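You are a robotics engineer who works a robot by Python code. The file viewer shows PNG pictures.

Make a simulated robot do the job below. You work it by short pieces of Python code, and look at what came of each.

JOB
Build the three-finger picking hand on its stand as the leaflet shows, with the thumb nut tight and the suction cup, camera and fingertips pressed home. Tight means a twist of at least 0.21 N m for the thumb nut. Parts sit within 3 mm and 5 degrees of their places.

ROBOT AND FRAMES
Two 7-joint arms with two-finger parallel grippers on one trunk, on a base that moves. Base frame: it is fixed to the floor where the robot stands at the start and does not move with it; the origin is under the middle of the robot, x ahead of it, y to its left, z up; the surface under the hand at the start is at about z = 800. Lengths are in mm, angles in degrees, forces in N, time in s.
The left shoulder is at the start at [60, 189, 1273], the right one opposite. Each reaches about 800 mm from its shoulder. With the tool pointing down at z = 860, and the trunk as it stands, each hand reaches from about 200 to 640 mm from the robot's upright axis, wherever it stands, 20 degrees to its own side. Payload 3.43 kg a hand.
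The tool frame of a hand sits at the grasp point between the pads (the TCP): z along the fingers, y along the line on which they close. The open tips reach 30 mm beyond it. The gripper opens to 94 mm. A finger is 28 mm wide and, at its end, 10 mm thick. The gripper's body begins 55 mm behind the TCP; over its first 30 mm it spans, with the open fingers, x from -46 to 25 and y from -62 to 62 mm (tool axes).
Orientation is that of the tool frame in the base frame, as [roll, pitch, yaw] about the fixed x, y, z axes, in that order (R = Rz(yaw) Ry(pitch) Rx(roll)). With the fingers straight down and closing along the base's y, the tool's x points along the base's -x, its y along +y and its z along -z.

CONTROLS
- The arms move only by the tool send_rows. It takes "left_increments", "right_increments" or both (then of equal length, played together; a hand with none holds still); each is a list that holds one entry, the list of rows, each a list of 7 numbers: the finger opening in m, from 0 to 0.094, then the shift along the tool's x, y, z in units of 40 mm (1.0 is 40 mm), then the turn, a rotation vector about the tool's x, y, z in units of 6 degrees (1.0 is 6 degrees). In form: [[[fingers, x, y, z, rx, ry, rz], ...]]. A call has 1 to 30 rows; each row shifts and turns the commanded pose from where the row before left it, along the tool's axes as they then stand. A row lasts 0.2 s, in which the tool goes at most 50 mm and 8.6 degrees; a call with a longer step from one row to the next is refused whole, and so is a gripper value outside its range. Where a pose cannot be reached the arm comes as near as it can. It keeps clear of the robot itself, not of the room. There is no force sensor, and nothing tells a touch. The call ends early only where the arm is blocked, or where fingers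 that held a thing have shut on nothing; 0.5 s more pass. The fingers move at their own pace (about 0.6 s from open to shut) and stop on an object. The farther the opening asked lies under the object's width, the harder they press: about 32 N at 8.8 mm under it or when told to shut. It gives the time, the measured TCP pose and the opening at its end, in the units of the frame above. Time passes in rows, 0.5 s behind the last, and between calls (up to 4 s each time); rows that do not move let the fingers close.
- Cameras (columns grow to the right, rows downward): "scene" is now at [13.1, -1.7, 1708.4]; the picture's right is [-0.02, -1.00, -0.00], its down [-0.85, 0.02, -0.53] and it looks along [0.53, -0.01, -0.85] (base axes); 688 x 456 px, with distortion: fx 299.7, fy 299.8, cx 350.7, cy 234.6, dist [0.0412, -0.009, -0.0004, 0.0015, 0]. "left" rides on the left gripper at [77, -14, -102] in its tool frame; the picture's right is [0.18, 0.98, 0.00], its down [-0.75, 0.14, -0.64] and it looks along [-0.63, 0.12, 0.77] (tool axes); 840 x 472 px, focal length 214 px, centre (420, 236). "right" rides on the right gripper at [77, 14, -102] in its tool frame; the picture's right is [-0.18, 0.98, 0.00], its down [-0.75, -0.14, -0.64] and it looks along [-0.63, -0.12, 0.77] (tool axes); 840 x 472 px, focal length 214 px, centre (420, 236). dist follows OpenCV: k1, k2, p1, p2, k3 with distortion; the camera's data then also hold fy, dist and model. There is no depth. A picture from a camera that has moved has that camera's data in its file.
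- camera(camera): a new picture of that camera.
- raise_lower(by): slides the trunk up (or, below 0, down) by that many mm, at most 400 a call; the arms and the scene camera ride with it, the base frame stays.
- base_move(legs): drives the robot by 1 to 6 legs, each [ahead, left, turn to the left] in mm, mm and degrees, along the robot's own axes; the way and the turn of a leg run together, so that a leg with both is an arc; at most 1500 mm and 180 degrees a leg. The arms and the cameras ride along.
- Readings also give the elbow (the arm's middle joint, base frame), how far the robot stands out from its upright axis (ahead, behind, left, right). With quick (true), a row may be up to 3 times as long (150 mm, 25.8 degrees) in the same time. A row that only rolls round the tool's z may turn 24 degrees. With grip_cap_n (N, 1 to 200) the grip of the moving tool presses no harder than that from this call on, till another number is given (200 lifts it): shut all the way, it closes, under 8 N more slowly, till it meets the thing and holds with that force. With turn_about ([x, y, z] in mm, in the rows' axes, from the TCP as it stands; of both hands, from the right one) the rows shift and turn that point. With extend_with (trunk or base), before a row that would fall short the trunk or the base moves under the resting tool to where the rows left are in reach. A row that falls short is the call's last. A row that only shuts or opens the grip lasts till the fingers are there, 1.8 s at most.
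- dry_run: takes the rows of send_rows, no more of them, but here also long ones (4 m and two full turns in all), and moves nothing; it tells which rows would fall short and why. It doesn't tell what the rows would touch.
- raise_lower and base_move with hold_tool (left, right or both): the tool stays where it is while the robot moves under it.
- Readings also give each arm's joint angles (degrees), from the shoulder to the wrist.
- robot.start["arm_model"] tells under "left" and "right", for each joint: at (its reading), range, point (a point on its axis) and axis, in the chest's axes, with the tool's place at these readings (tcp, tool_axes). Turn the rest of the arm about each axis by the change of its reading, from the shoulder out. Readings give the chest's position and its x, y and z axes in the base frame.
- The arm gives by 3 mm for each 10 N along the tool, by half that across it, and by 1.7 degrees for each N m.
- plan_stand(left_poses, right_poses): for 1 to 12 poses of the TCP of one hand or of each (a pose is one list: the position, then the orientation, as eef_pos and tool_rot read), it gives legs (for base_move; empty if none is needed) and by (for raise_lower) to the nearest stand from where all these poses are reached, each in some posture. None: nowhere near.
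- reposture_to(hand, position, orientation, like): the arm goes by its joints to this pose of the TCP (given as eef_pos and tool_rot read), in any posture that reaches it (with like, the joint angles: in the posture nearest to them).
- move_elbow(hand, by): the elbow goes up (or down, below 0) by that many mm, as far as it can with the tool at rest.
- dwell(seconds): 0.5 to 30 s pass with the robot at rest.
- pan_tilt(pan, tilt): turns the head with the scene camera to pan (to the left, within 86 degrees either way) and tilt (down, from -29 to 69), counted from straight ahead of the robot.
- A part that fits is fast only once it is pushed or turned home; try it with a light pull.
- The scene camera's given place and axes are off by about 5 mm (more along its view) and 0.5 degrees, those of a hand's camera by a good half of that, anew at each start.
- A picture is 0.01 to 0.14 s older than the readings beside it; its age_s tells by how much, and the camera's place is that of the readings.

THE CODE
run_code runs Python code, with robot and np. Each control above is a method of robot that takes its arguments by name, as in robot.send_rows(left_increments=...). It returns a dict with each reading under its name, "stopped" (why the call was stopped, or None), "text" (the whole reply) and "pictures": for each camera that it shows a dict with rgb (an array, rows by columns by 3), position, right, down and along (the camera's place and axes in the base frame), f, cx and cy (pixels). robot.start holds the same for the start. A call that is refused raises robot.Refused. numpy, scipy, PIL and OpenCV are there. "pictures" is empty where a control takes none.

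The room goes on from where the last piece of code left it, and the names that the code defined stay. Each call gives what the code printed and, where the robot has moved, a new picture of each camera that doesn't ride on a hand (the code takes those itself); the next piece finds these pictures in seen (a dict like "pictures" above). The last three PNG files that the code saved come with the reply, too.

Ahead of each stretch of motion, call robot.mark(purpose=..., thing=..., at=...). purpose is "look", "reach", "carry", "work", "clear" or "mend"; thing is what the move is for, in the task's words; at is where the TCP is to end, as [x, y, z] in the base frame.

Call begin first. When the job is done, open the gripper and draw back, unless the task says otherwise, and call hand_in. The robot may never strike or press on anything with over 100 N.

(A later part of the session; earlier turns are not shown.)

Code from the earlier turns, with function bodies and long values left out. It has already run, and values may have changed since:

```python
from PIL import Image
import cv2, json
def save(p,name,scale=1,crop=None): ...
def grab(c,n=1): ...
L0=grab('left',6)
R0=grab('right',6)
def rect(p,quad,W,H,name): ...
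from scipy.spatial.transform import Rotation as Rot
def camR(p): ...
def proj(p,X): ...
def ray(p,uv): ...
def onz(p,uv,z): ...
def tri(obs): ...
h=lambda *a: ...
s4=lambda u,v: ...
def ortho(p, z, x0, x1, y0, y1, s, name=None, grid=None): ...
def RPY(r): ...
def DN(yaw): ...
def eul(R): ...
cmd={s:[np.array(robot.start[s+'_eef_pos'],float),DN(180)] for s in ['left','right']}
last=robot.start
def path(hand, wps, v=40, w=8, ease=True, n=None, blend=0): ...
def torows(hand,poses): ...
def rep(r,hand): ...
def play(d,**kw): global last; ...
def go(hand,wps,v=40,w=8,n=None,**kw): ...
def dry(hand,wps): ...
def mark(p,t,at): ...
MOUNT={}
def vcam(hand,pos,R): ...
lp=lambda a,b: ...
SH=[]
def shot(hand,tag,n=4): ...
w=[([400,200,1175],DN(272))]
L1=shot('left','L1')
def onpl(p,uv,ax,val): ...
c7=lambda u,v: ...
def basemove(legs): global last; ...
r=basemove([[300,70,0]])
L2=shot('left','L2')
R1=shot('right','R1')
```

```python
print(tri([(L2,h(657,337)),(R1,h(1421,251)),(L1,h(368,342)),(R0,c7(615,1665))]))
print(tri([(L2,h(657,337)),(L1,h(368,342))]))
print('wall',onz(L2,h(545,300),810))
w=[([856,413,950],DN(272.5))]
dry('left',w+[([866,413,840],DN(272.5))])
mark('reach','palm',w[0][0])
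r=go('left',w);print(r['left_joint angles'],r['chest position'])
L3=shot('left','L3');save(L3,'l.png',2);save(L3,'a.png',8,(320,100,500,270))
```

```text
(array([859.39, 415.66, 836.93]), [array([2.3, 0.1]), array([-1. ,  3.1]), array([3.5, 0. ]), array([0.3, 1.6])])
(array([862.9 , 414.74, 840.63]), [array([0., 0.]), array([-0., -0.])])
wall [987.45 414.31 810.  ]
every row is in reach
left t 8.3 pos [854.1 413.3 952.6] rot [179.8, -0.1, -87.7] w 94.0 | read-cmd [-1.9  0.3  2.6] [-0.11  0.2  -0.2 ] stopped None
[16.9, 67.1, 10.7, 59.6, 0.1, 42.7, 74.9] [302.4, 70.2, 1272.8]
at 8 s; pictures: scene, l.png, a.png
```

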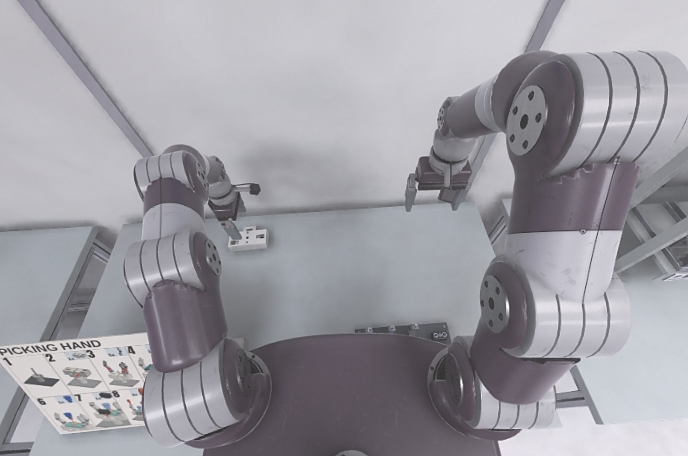

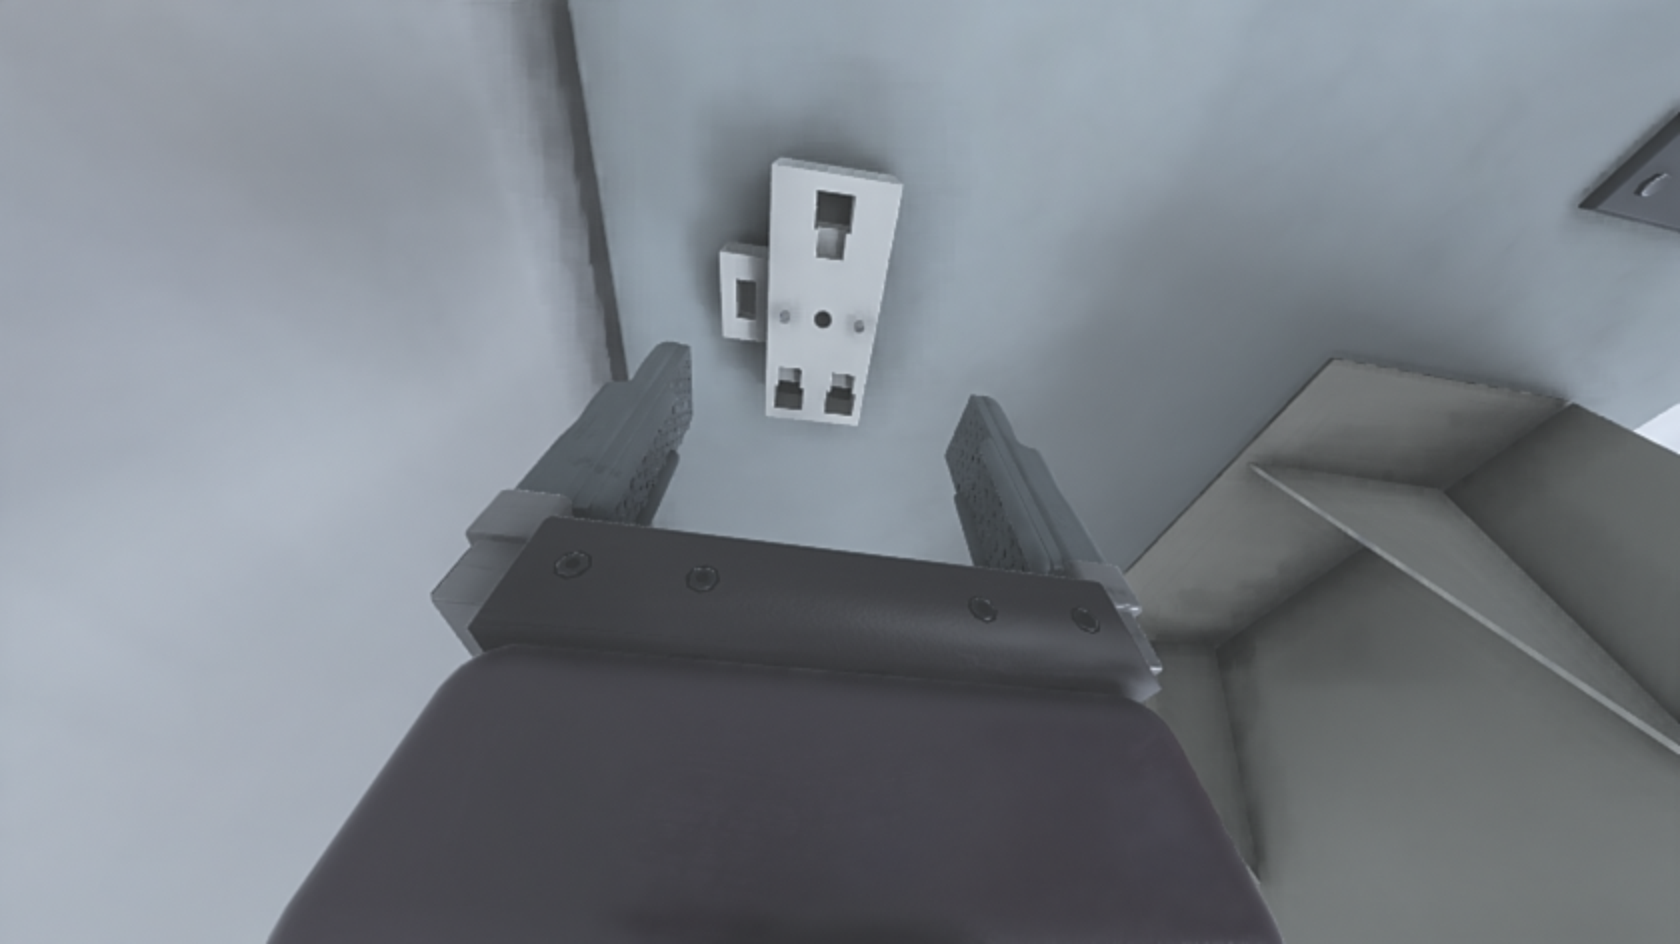

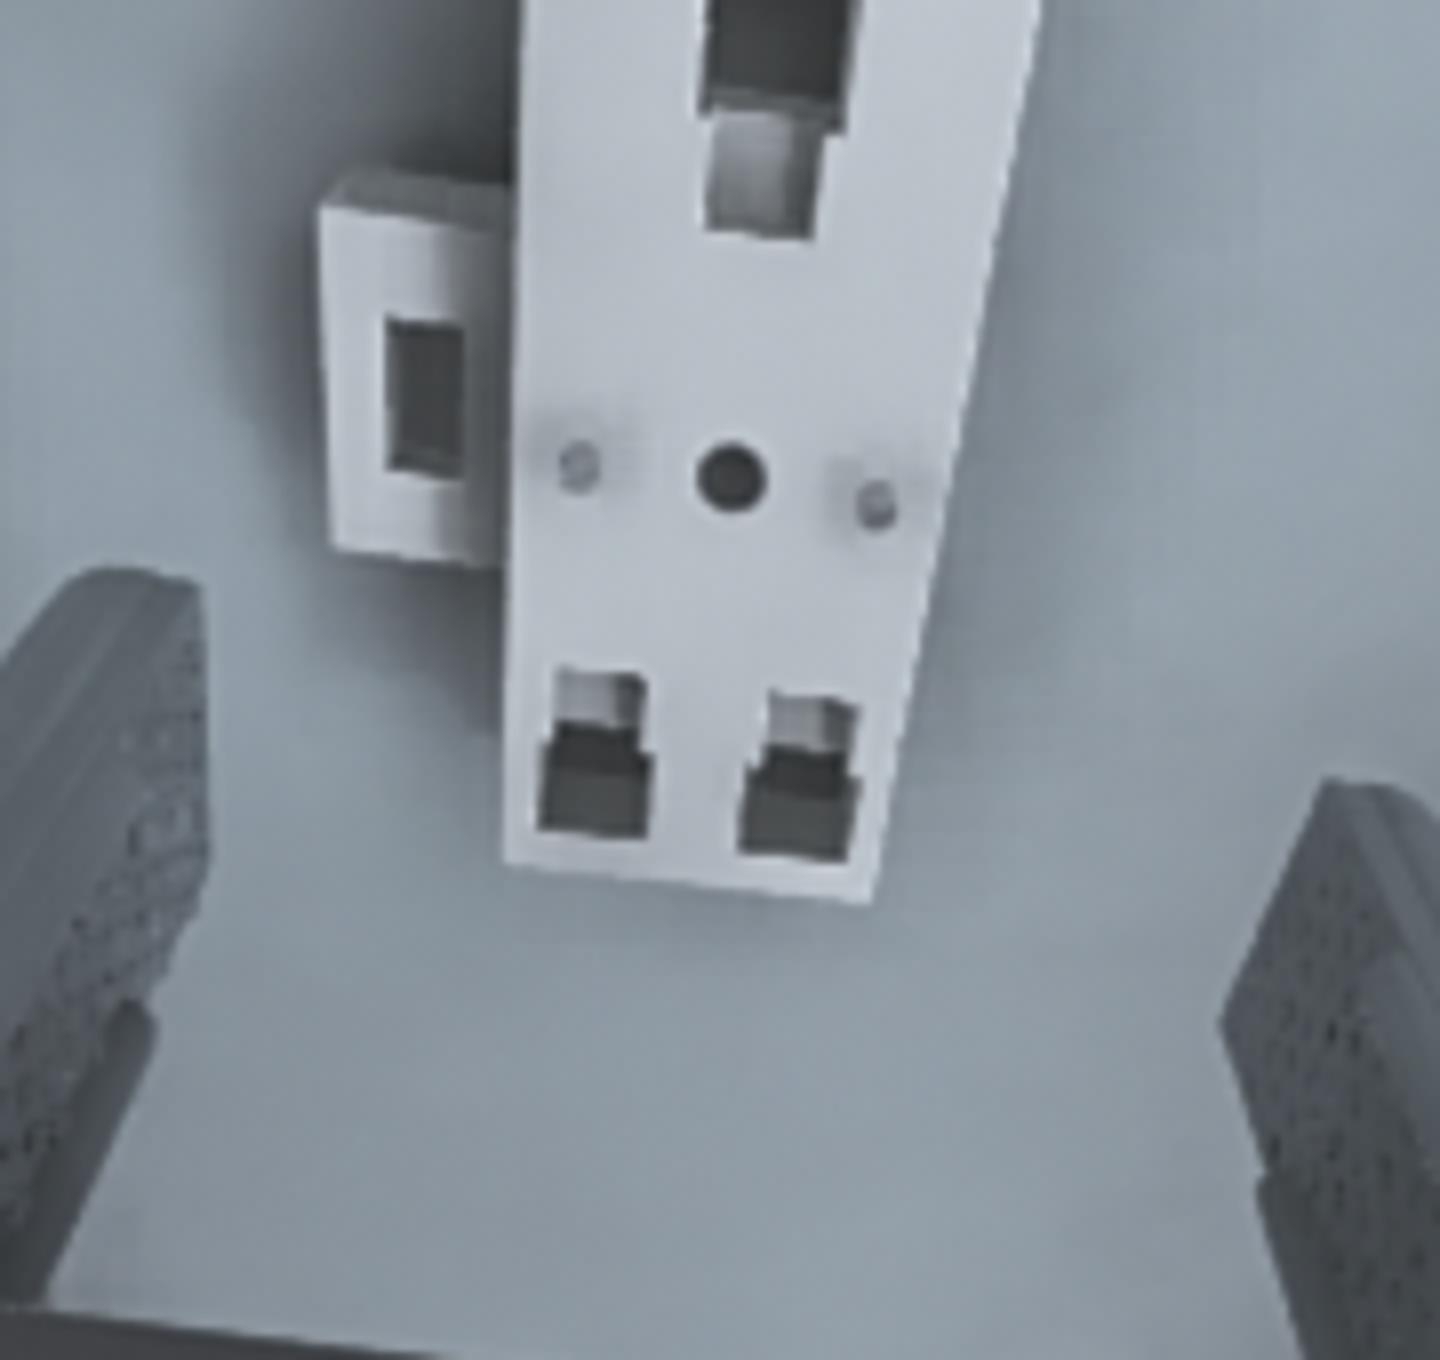

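```python
S1=shot('scene','S1',6)
for p in SH:
    if p['hand']!='scene': print(p['tag'],p['R'].T@(p['position']-p['tcp']),np.degrees(Rot.from_matrix(p['R'].T@camR(p)@MOUNT[p['hand']][1].T).as_rotvec()))
print(tri([(L3,h(823,319)),(L2,h(657,337)),(L1,h(368,342))]))
ortho(L3,841,815,925,335,495,9,'a.png',10)
ortho(L1,815,365,505,110,290,8,'b.png',10)
save(S1,'c.png',9,(0,325,160,440))
```

```text
L0 [  78.5   -15.52 -103.13] [0. 0. 0.]
R0 [  75.58   14.52 -100.79] [0. 0. 0.]
L1 [  78.28  -14.26 -102.93] [-0.03 -0.02 -0.12]
L2 [  76.52  -16.26 -102.53] [-0.07 -0.04  0.04]
R1 [  77.18   13.23 -100.85] [-0.08  0.07 -0.05]
L3 [  78.22  -14.02 -104.11] [-0.12 -0.08  0.04]
(array([861.83, 414.21, 842.05]), [array([-0.4, -0.6]), array([0.3, 0.1]), array([-0.1,  0.1])])
at 8 s; pictures: a.png, b.png, c.png
```

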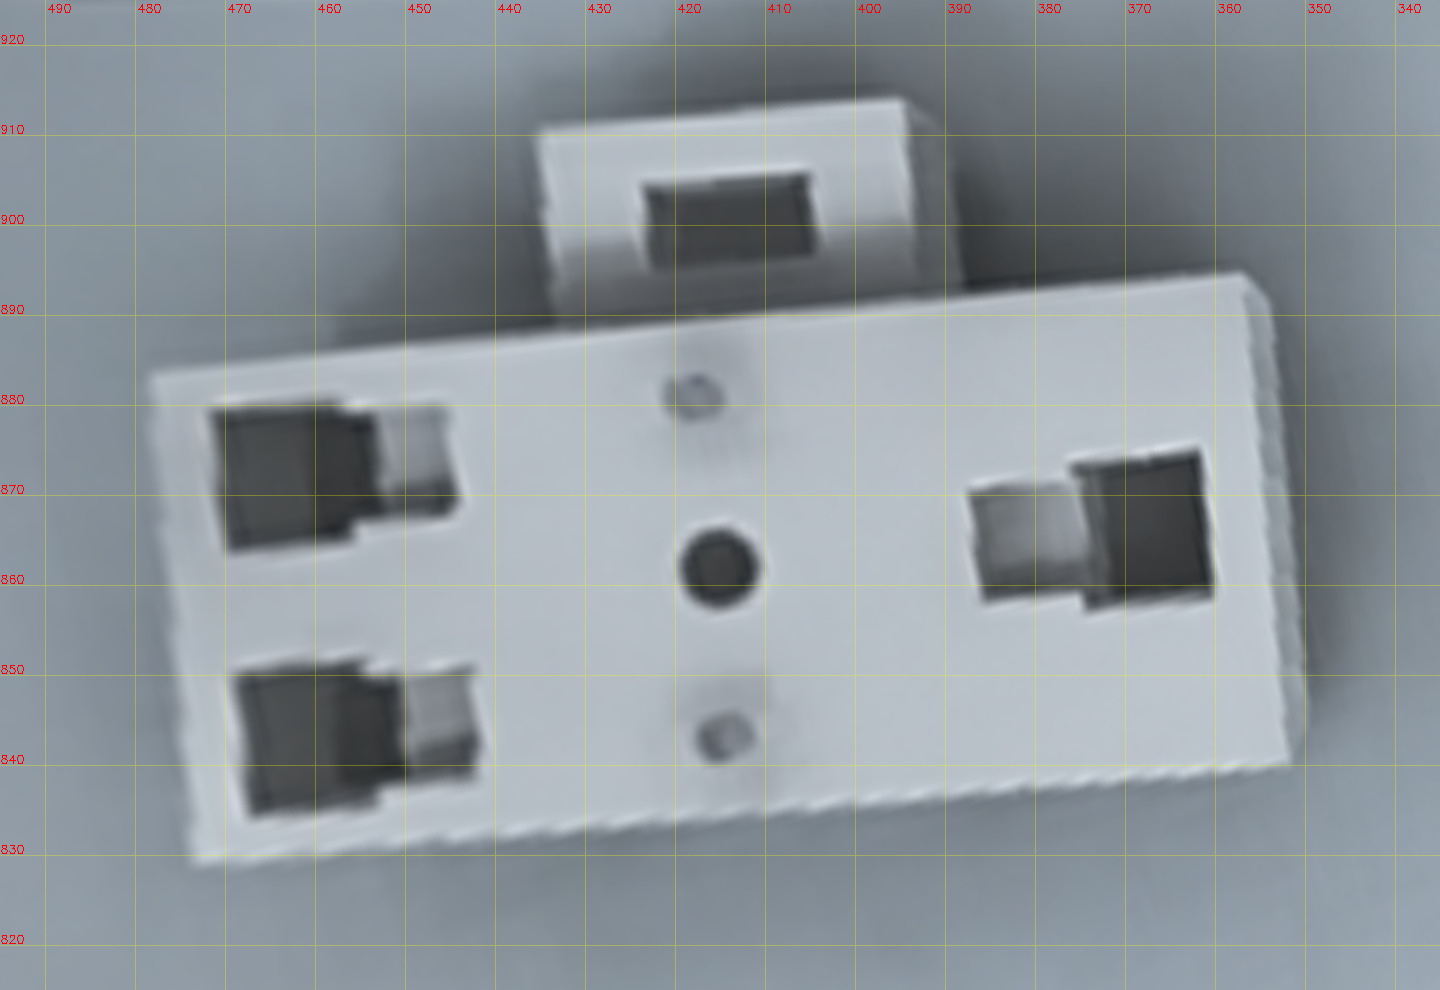

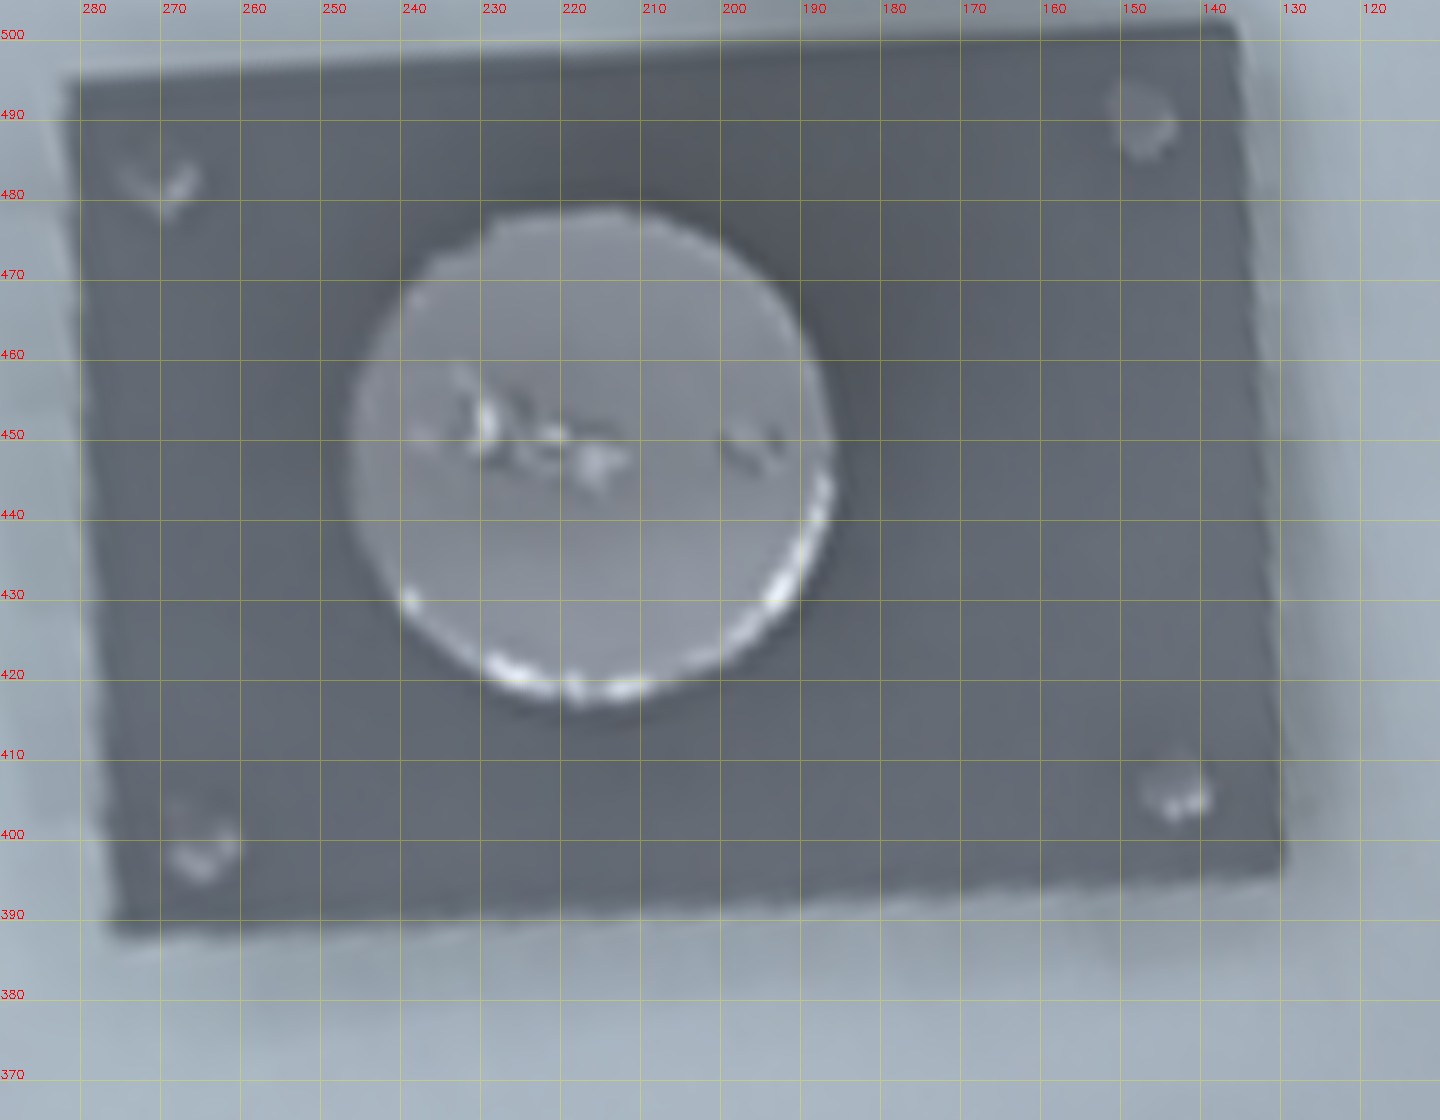

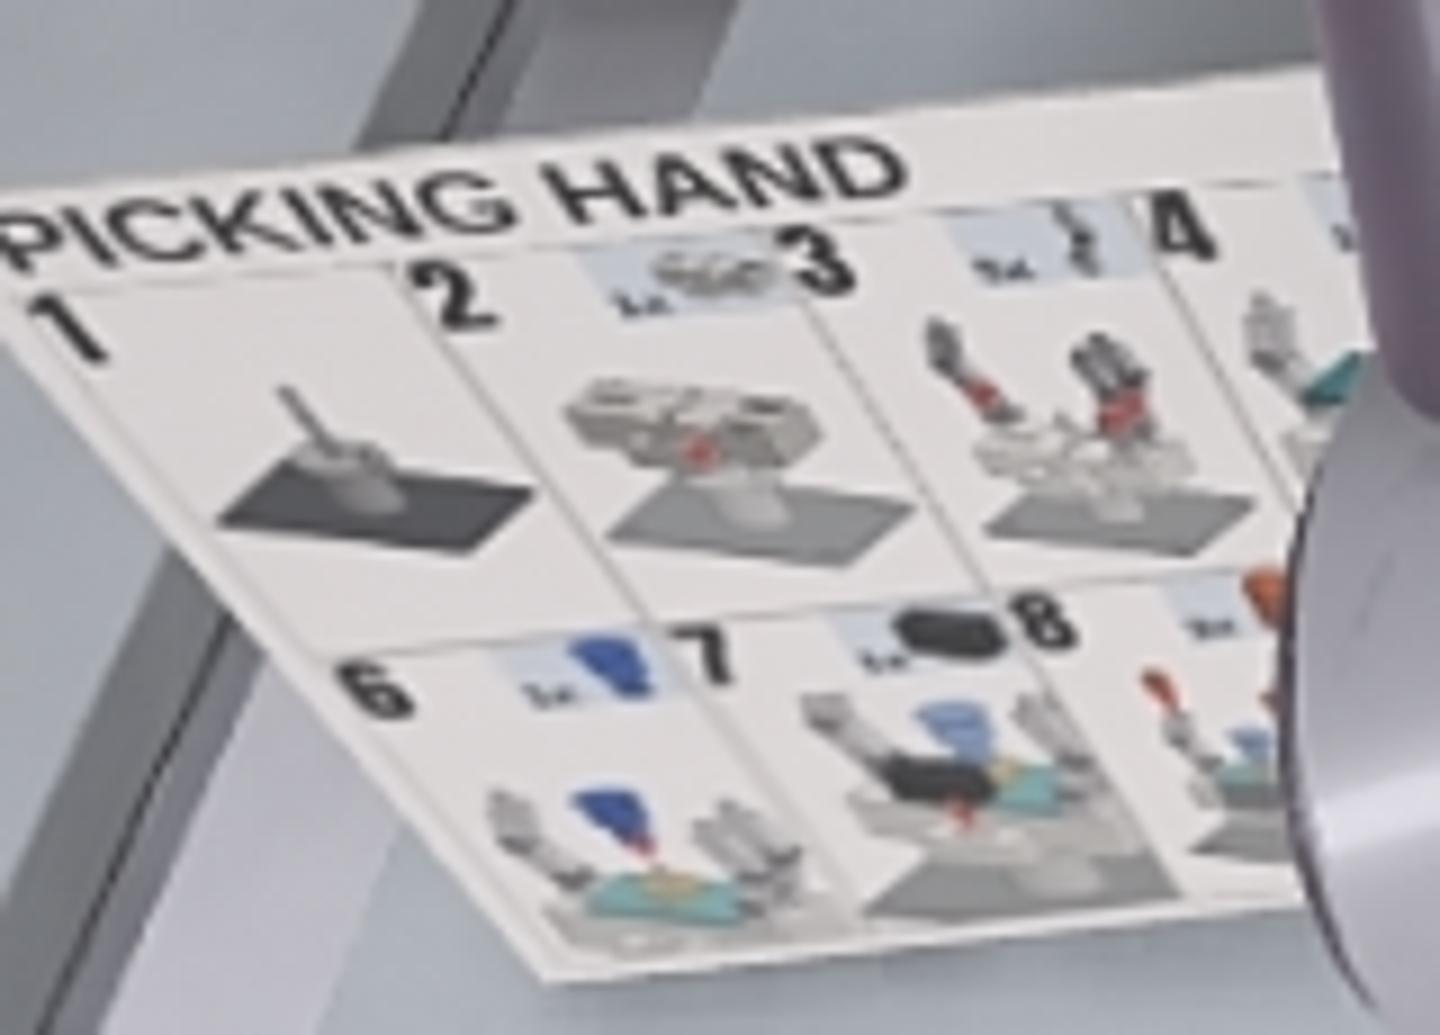

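```python
from scipy import ndimage as ndi
import time
class PD(dict):
    rec=None
    def __getitem__(s,k):
        if s.rec is not None: s.rec.add(k)
        return dict.__getitem__(s,k)
P=PD();PR={};OBS={};FEAT={};COV={}
def par(k,v,s,force=False):
    if force or k not in P: P[k]=float(v);PR[k]=(float(v),float(s))
AX=['x','y','z','rx','ry','rz']
def par6(n,v,s,force=False):
    for a,b,c in zip(AX,v,s): par(n+'.'+a,b,c,force)
def v6(n): return np.array([P[n+'.'+a] for a in AX])
def rv(v): return cv2.Rodrigues(np.radians(np.asarray(v,float)))[0]
def T6(n):
    v=v6(n);return v[:3],rv([v[3],v[4],0])@rv([0,0,v[5]])
def mul(A,B): return A[0]+A[1]@B[0],A[1]@B[1]
def inv(A): return -A[1].T@A[0],A[1].T
def app(A,X): return np.asarray(X,float)@A[1].T+A[0]
ML=Rot.from_matrix([p['R'].T@camR(p) for p in SH if p['hand']=='left']).mean().as_matrix()
MN={'left':(np.array([77,-14,-102.]),ML),'right':(np.array([77,14,-102.]),np.diag([1,-1,1])@ML@np.diag([-1,1,1]))}
for s in MN: par6('m'+s,[0]*6,[3,3,3,.4,.4,.4]);par('f'+s,214,0.3)
par('c0',-0.5,0.5)
SD={}
def addshot(p):
    SD[p['tag']]=p;s=p['hand']
    A=mul((np.array(p['position'],float),camR(p)),inv(MN[s]))
    p['T0']=((A[0]+p['tcp'])/2,Rot.from_matrix([A[1],p['R']]).mean().as_matrix())
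    p.setdefault('pose',p['tag'])
    par6('s'+p['pose'],[0]*6,[.6,.6,.6,.08,.08,.08])
    p['img']=np.asarray(p['rgb'],np.float32)
def toolT(t):
    t=SD[t]['pose'];T=SD[t]['T0'];d=T6('s'+t);return T[0]+d[0],d[1]@T[1]
def mountT(s):
    d=T6('m'+s);return MN[s][0]+d[0],d[1]@MN[s][1]
def camT(t): return mul(toolT(t),mountT(SD[t]['hand']))
def ccam(t):
    o,R=camT(t);return dict(rgb=SD[t]['rgb'],position=o,right=R[:,0],down=R[:,1],along=R[:,2],f=P['f'+SD[t]['hand']],cx=420+P['c0'],cy=236+P['c0'])
def prj(t,C,X):
    q=(X-C[0])@C[1];return q[:,:2]/np.maximum(q[:,2:],1e-3)*P['f'+SD[t]['hand']]+np.array([420,236])+P['c0']
def poseT(spec):
    # spec: 'name' world | 'name@tag' in the tool of shot tag | 'tool@tag' | 'name/parent'
    if '/' in spec:
        n,t=spec.split('/',1);return mul(poseT(t),T6(n))
    if '@' in spec:
        n,t=spec.split('@');return toolT(t) if n=='tool' else mul(toolT(t),T6(n))
    return T6(spec)
def line(a,b,n=8,m=0.12):
    t=np.linspace(m,1-m,n)[:,None];return np.array(a,float)*(1-t)+np.array(b,float)*t
def circ(c,r,n=16,a0=0,a1=360):
    a=np.radians(a0+(a1-a0)*(np.arange(n)+.5)/n);return np.array(c,float)+r*np.stack([np.cos(a),np.sin(a),0*a],1)
def rectf(F,n,cx,cy,z,sx,sy,k=8,m=.12):
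    x0,x1,y0,y1=cx-sx/2,cx+sx/2,cy-sy/2,cy+sy/2
    F[n+'F']=line([x0,y1,z],[x0,y0,z],k,m);F[n+'B']=line([x1,y0,z],[x1,y1,z],k,m);F[n+'R']=line([x0,y0,z],[x1,y0,z],k,m);F[n+'L']=line([x1,y1,z],[x0,y1,z],k,m)
def boxsil(F,n,c,cx,cy,z0,z1,sx,sy,k=10):
    A={};B={};rectf(A,n,cx,cy,z1,sx,sy,k);rectf(B,n,cx,cy,z0,sx,sy,k)
    for e,near in (('F',c[0]<cx-sx/2),('B',c[0]>cx+sx/2),('R',c[1]<cy-sy/2),('L',c[1]>cy+sy/2)):
        if near: F[n+'b'+e]=B[n+e];F['_'+n+e]=A[n+e]
        else: F[n+e]=A[n+e]
def cyl(F,n,c,cx,cy,z0,z1,r,k=6,r1=None):
    d=np.array([c[0]-cx,c[1]-cy]);D=np.linalg.norm(d);a0=np.arctan2(d[1],d[0]);b=np.arccos(min(r/D,1));r1=r if r1 is None else r1
    for s,e in ((1,'a'),(-1,'b')):
        a=a0+s*b;F[n+e]=line([cx+r*np.cos(a),cy+r*np.sin(a),z0],[cx+r1*np.cos(a),cy+r1*np.sin(a),z1],k,0)[::s]
def arcs(F,n,c,cx,cy,z,r,k=8,half=75):
    a0=np.degrees(np.arctan2(c[1]-cy,c[0]-cx));F[n+'N']=circ([cx,cy,z],r,k,a0-half,a0+half);F[n+'X']=circ([cx,cy,z],r,k,a0+180-half,a0+180+half)
def feats(t,model,pose):
    C=camT(t);T=poseT(pose);F=FEAT[model](T[1].T@(C[0]-T[0]));CC=mul(inv(T),C)
    return F,CC
import fnmatch
def sel(F,pats):
    out=[]
    for q in pats.split():
        if q[0]=='-': out=[k for k in out if not fnmatch.fnmatchcase(k,q[1:])]
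        else: out+=[k for k in F if fnmatch.fnmatchcase(k,q) and k not in out and (k[0]!='_' or q[0]=='_')]
    return out
def measure(t,model,pose,pats,rng=2.0,thr=3.,sig=0.25,mask=None):
    F,C=feats(t,model,pose);img=SD[t]['img'];M={}
    for k in sel(F,pats):
        u=prj(t,C,F[k]);tg=np.gradient(u,axis=0,edge_order=2 if len(u)>2 else 1);sp=np.linalg.norm(tg,axis=1)+1e-9;tg/=sp[:,None];nr=np.stack([tg[:,1],-tg[:,0]],1)
        ss=np.arange(-rng-1.5,rng+1.51,.125)
        prof=0
        for o in (-.7,0,.7):
            q=(u[:,None]+ss[None,:,None]*nr[:,None]+o*tg[:,None]*np.minimum(sp/2,2.5)[:,None,None]).astype(np.float32)
            prof=prof+cv2.remap(img,q[...,0],q[...,1],cv2.INTER_LANCZOS4,borderMode=cv2.BORDER_REPLICATE)/3
        g=np.linalg.norm(ndi.gaussian_filter1d(prof,4,axis=1,order=1)*8,axis=2)/1.732
        ok=np.zeros(len(u),bool);m=u.copy()
        for i in range(len(u)):
            if not(3<u[i,0]<836 and 3<u[i,1]<468):continue
            if mask is not None and not mask(u[i]):continue
            gi=g[i];pk=[j for j in range(12,len(ss)-12) if gi[j]>=gi[j-1] and gi[j]>gi[j+1] and gi[j]>thr]
            if not pk:continue
            j=max(pk,key=lambda j:gi[j]*(1-0.4*(ss[j]/rng)**2));d=.5*(gi[j-1]-gi[j+1])/(gi[j-1]-2*gi[j]+gi[j+1])
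            m[i]=u[i]+(ss[j]+d*.125)*nr[i];ok[i]=True
        if ok.any(): M[k]=(m,nr,ok,sig*np.sqrt(np.maximum(1,2/sp)))
    OBS[(t,model,pose)]=dict(M=M,args=(pats,thr,sig,mask),pts=OBS.get((t,model,pose),{}).get('pts',{}))
def point(t,model,pose,k,uv,sig=0.5):
    OBS.setdefault((t,model,pose),dict(M={},args=None,pts={}))['pts'][k]=(np.array(uv,float),sig)
def resid(key,det=False):
    t,model,pose=key;F,C=feats(t,model,pose);r={}
    for k,(m,nr,ok,s) in OBS[key]['M'].items():
        r[k]=(((prj(t,C,F[k])-m)*nr).sum(1)/(1 if det else s))[ok] if k in F else np.zeros(ok.sum())
    for k,(uv,s) in OBS[key]['pts'].items(): r[k]=(prj(t,C,np.atleast_2d(F[k]))[0]-uv)/(1 if det else s)
    return r if det else (np.concatenate(list(r.values())) if r else np.zeros(0))
EXTRA={}
def solve(keys=None,free=None,it=3):
    fs=[(lambda k=k:resid(k),True) for k in (keys or OBS)]+[(f,False) for f in EXTRA.values()]
    deps=[]
    for f,_ in fs:
        P.rec=set();f();d=sorted(P.rec);P.rec=None
        deps.append([k for k in d if PR[k][1]>0 and (free is None or any(fnmatch.fnmatchcase(k,q) for q in free.split()))])
    names=sorted(set(sum(deps,[])));ix={k:i for i,k in enumerate(names)}
    for _ in range(it):
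        H=np.diag([1/PR[k][1]**2 for k in names]);b=np.array([(P[k]-PR[k][0])/PR[k][1]**2 for k in names])
        for (f,rob),d in zip(fs,deps):
            if not d: continue
            r=f()
            if not len(r):continue
            J=np.zeros((len(r),len(d)))
            for j,k in enumerate(d):
                v=P[k];P[k]=v+1e-3;J[:,j]=(f()-r)/1e-3;P[k]=v
            w=1/np.sqrt(1+(r/1.5)**2) if rob else np.ones(len(r))
            if rob and _>0: w=1/(1+(r/2.0)**2)
            I=[ix[k] for k in d];H[np.ix_(I,I)]+=J.T@(J*w[:,None]);b[I]+=J.T@(w*r)
        dx=-np.linalg.solve(H,b)
        for k,d in zip(names,dx):P[k]=P[k]+d
    Cv=np.linalg.inv(H);COV['last']=(names,Cv)
    for k,s in zip(names,np.sqrt(np.diag(Cv))):COV[k]=s
def remeasure(rng,keys=None):
    for k in list(keys or OBS):
        a=OBS[k]['args']
        if a: measure(*k,a[0],rng,a[1],a[2],a[3])
def show(pats):
    for q in pats.split(): print('  '.join('%s=%.2f(%.2f)'%(k,P[k],COV.get(k,-1)) for k in P if fnmatch.fnmatchcase(k,q)))
def stats(keys=None,lim=0.35):
    for k in keys or OBS:
        r=resid(k,True)
        if r: print(k,'rms %.2f'%np.sqrt(np.mean(np.concatenate(list(r.values()))**2)),{a:(round(float(b.mean()),2) if a not in OBS[k]['pts'] else b.round(1).tolist()) for a,b in r.items() if abs(b.mean())>lim or a in OBS[k]['pts']})
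def view(t,name=None,items=None,crop=None,size=1200,pad=12,gam=1,draw=True):
    its=items if items is not None else [(k[1],k[2],None) for k in OBS if k[0]==t];U=[];Mm=[]
    for model,pose,pats in its:
        F,C=feats(t,model,pose);o=OBS.get((t,model,pose))
        ks=sel(F,pats) if pats else [k for k in list(o['M'])+list(o['pts']) if k in F]
        U+=[prj(t,C,np.atleast_2d(F[k])) for k in ks]
        if o and not pats: Mm+=[m[ok] for m,nr,ok,s in o['M'].values()]+[uv[None] for uv,s in o['pts'].values()]
    if crop is None:
        a=np.vstack(U);crop=(max(0,int(a[:,0].min())-pad),max(0,int(a[:,1].min())-pad),min(840,int(a[:,0].max())+pad),min(472,int(a[:,1].max())+pad))
    sc=max(1,int(size/max(crop[2]-crop[0],crop[3]-crop[1])))
    im=cv2.resize(SD[t]['img'][crop[1]:crop[3],crop[0]:crop[2]],None,fx=sc,fy=sc,interpolation=cv2.INTER_CUBIC)
    lo,hi=np.percentile(im,[.2,99.8]);im=np.ascontiguousarray((255*np.clip((im-lo)/(hi-lo),0,1)**gam).astype(np.uint8))
    f=lambda u:np.clip(((u-crop[:2]+.5)*sc-.5)*16,-1e6,1e6).astype(np.int32)
    if draw:
        for u in U:
            if len(u)>1: cv2.polylines(im,[f(u)],False,(255,0,0),1,cv2.LINE_AA,4)
            else: cv2.circle(im,tuple(map(int,f(u)[0])),48,(255,0,0),1,cv2.LINE_AA,4)
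        for u in Mm:
            for q in f(u): cv2.circle(im,tuple(map(int,q)),24,(0,255,0),-1,cv2.LINE_AA,4)
    st=10 if sc>=5 else 50
    for x in range(-(-crop[0]//st)*st,crop[2],st): c=int((x-crop[0]+.5)*sc);cv2.line(im,(c,0),(c,8),(255,255,0));cv2.putText(im,str(x),(c-12,20),0,.4,(255,255,0))
    for y in range(-(-crop[1]//st)*st,crop[3],st): c=int((y-crop[1]+.5)*sc);cv2.line(im,(0,c),(8,c),(255,255,0));cv2.putText(im,str(y),(10,c+4),0,.4,(255,255,0))
    cv2.putText(im,'%s crop %d,%d x%d'%(t,crop[0],crop[1],sc),(40,im.shape[0]-8),0,.55,(255,0,255),1)
    if name: Image.fromarray(im).save(name)
    return im
def tile(ims,name,cols=3):
    H=max(i.shape[0] for i in ims);W=max(i.shape[1] for i in ims);o=np.zeros((H*(-(-len(ims)//cols)),W*min(cols,len(ims)),3),np.uint8)
    for j,i in enumerate(ims): o[H*(j//cols):H*(j//cols)+i.shape[0],W*(j%cols):W*(j%cols)+i.shape[1]]=i
    Image.fromarray(o).save(name)
for p in SH:
    if p['hand']!='scene': addshot(p)
for k,v,s in [('L',122,3),('W',54,2),('H',32,5),('hr',4.5,1),('sx',16.3,1),('sy',14.3,1),('so',47.5,2),('sf',14.7,1),('tw',12.5,1),('ty',29,2),('shz',-12,5),('shx',51,3),('shy',44,3),('px',40,3),('pw',10,2),('pl',20,2),('pin',18.3,1),('pinh',6,3)]: par('pa.'+k,v,s)
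def f_palm(c):
    g=lambda k:P['pa.'+k];F={}
    rectf(F,'top',0,0,0,g('W'),g('L'),12,.06);rectf(F,'_bot',0,0,-g('H'),g('W'),g('L'),12,.06)
    F['hole']=circ([0,0,0],g('hr'),12)
    for n,x,s in (('sT',0,1),('sA',-g('sf'),-1),('sB',g('sf'),-1)):
        rectf(F,n,x,s*g('so'),0,g('sx'),g('sy'),4,.22);F['_'+n+'in']=F.pop(n+('R' if s>0 else 'L'))
        rectf(F,'_t'+n,x,s*(g('ty')+5.5),0,g('tw'),11,3,.25)
    rectf(F,'sh',-g('shx')+11,0,g('shz'),22,g('shy'),6,.15);del F['shB']
    rectf(F,'pk',-g('px'),0,g('shz'),g('pw'),g('pl'),4,.25)
    F['_pinF']=circ([-g('pin'),0,g('pinh')],2.3,10);F['_pinB']=circ([g('pin'),0,g('pinh')],2.3,10)
    return F
FEAT['palm']=f_palm;par6('palm0',[862,415,841,0,0,185.2],[20,20,20,.02,.02,10])
for k,v,s in [('sx',106,5),('sy',146,5),('th',6,3),('fz',56,8),('fr',26.5,2),('ft',6,3),('pr',4,.5),('pz',124,8),('pin',18,2),('pinh',6,3),('cr',16,3)]: par('st.'+k,v,s)
def f_stand(c):
    g=lambda k:P['st.'+k];F={}
    boxsil(F,'pl',c,0,0,-g('th'),0,g('sx'),g('sy'),12)
    arcs(F,'fl',c,0,0,g('fz'),g('fr'),10);F['_flN']=F.pop('flN')
    A={};arcs(A,'fb',c,0,0,g('fz')-g('ft'),g('fr'),10);F['fbN']=A['fbN']
    cyl(F,'_post',c,0,0,g('fz')+5,g('pz')-5,g('pr'),10);arcs(F,'_ptop',c,0,0,g('pz'),g('pr'),6)
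    cyl(F,'_pin',c,0,-g('pin'),g('fz'),g('fz')+g('pinh'),2.3,3);arcs(F,'_pint',c,0,-g('pin'),g('fz')+g('pinh'),2.3,5)
    return F
FEAT['stand']=f_stand;par6('stand',[441,203,816,0,0,3.1],[20,20,20,.02,.02,10])
for k,v,s in [('sx',200,10),('sy',268,10),('th',14,8)]: par('tr.'+k,v,s)
def f_tray(c):
    g=lambda k:P['tr.'+k];F={};boxsil(F,'pl',c,0,0,-g('th'),0,g('sx'),g('sy'),20);return F
FEAT['tray']=f_tray;par6('tray',[453,-85,825,0,0,3.1],[20,20,20,.02,.02,10])
tile([view(t,items=[('palm','palm0','*')],size=500) for t in ['L1','L2','L3','R0','R1']],'a.png')
tile([view(t,items=[('stand','stand','* _*')],size=700) for t in ['L0','L1','L2','R0']],'b.png',2)
tile([view(t,items=[('tray','tray','* _*')],size=900) for t in ['L0','R0']],'c.png',2)
```

```text
at 8 s; pictures: a.png, b.png, c.png
```

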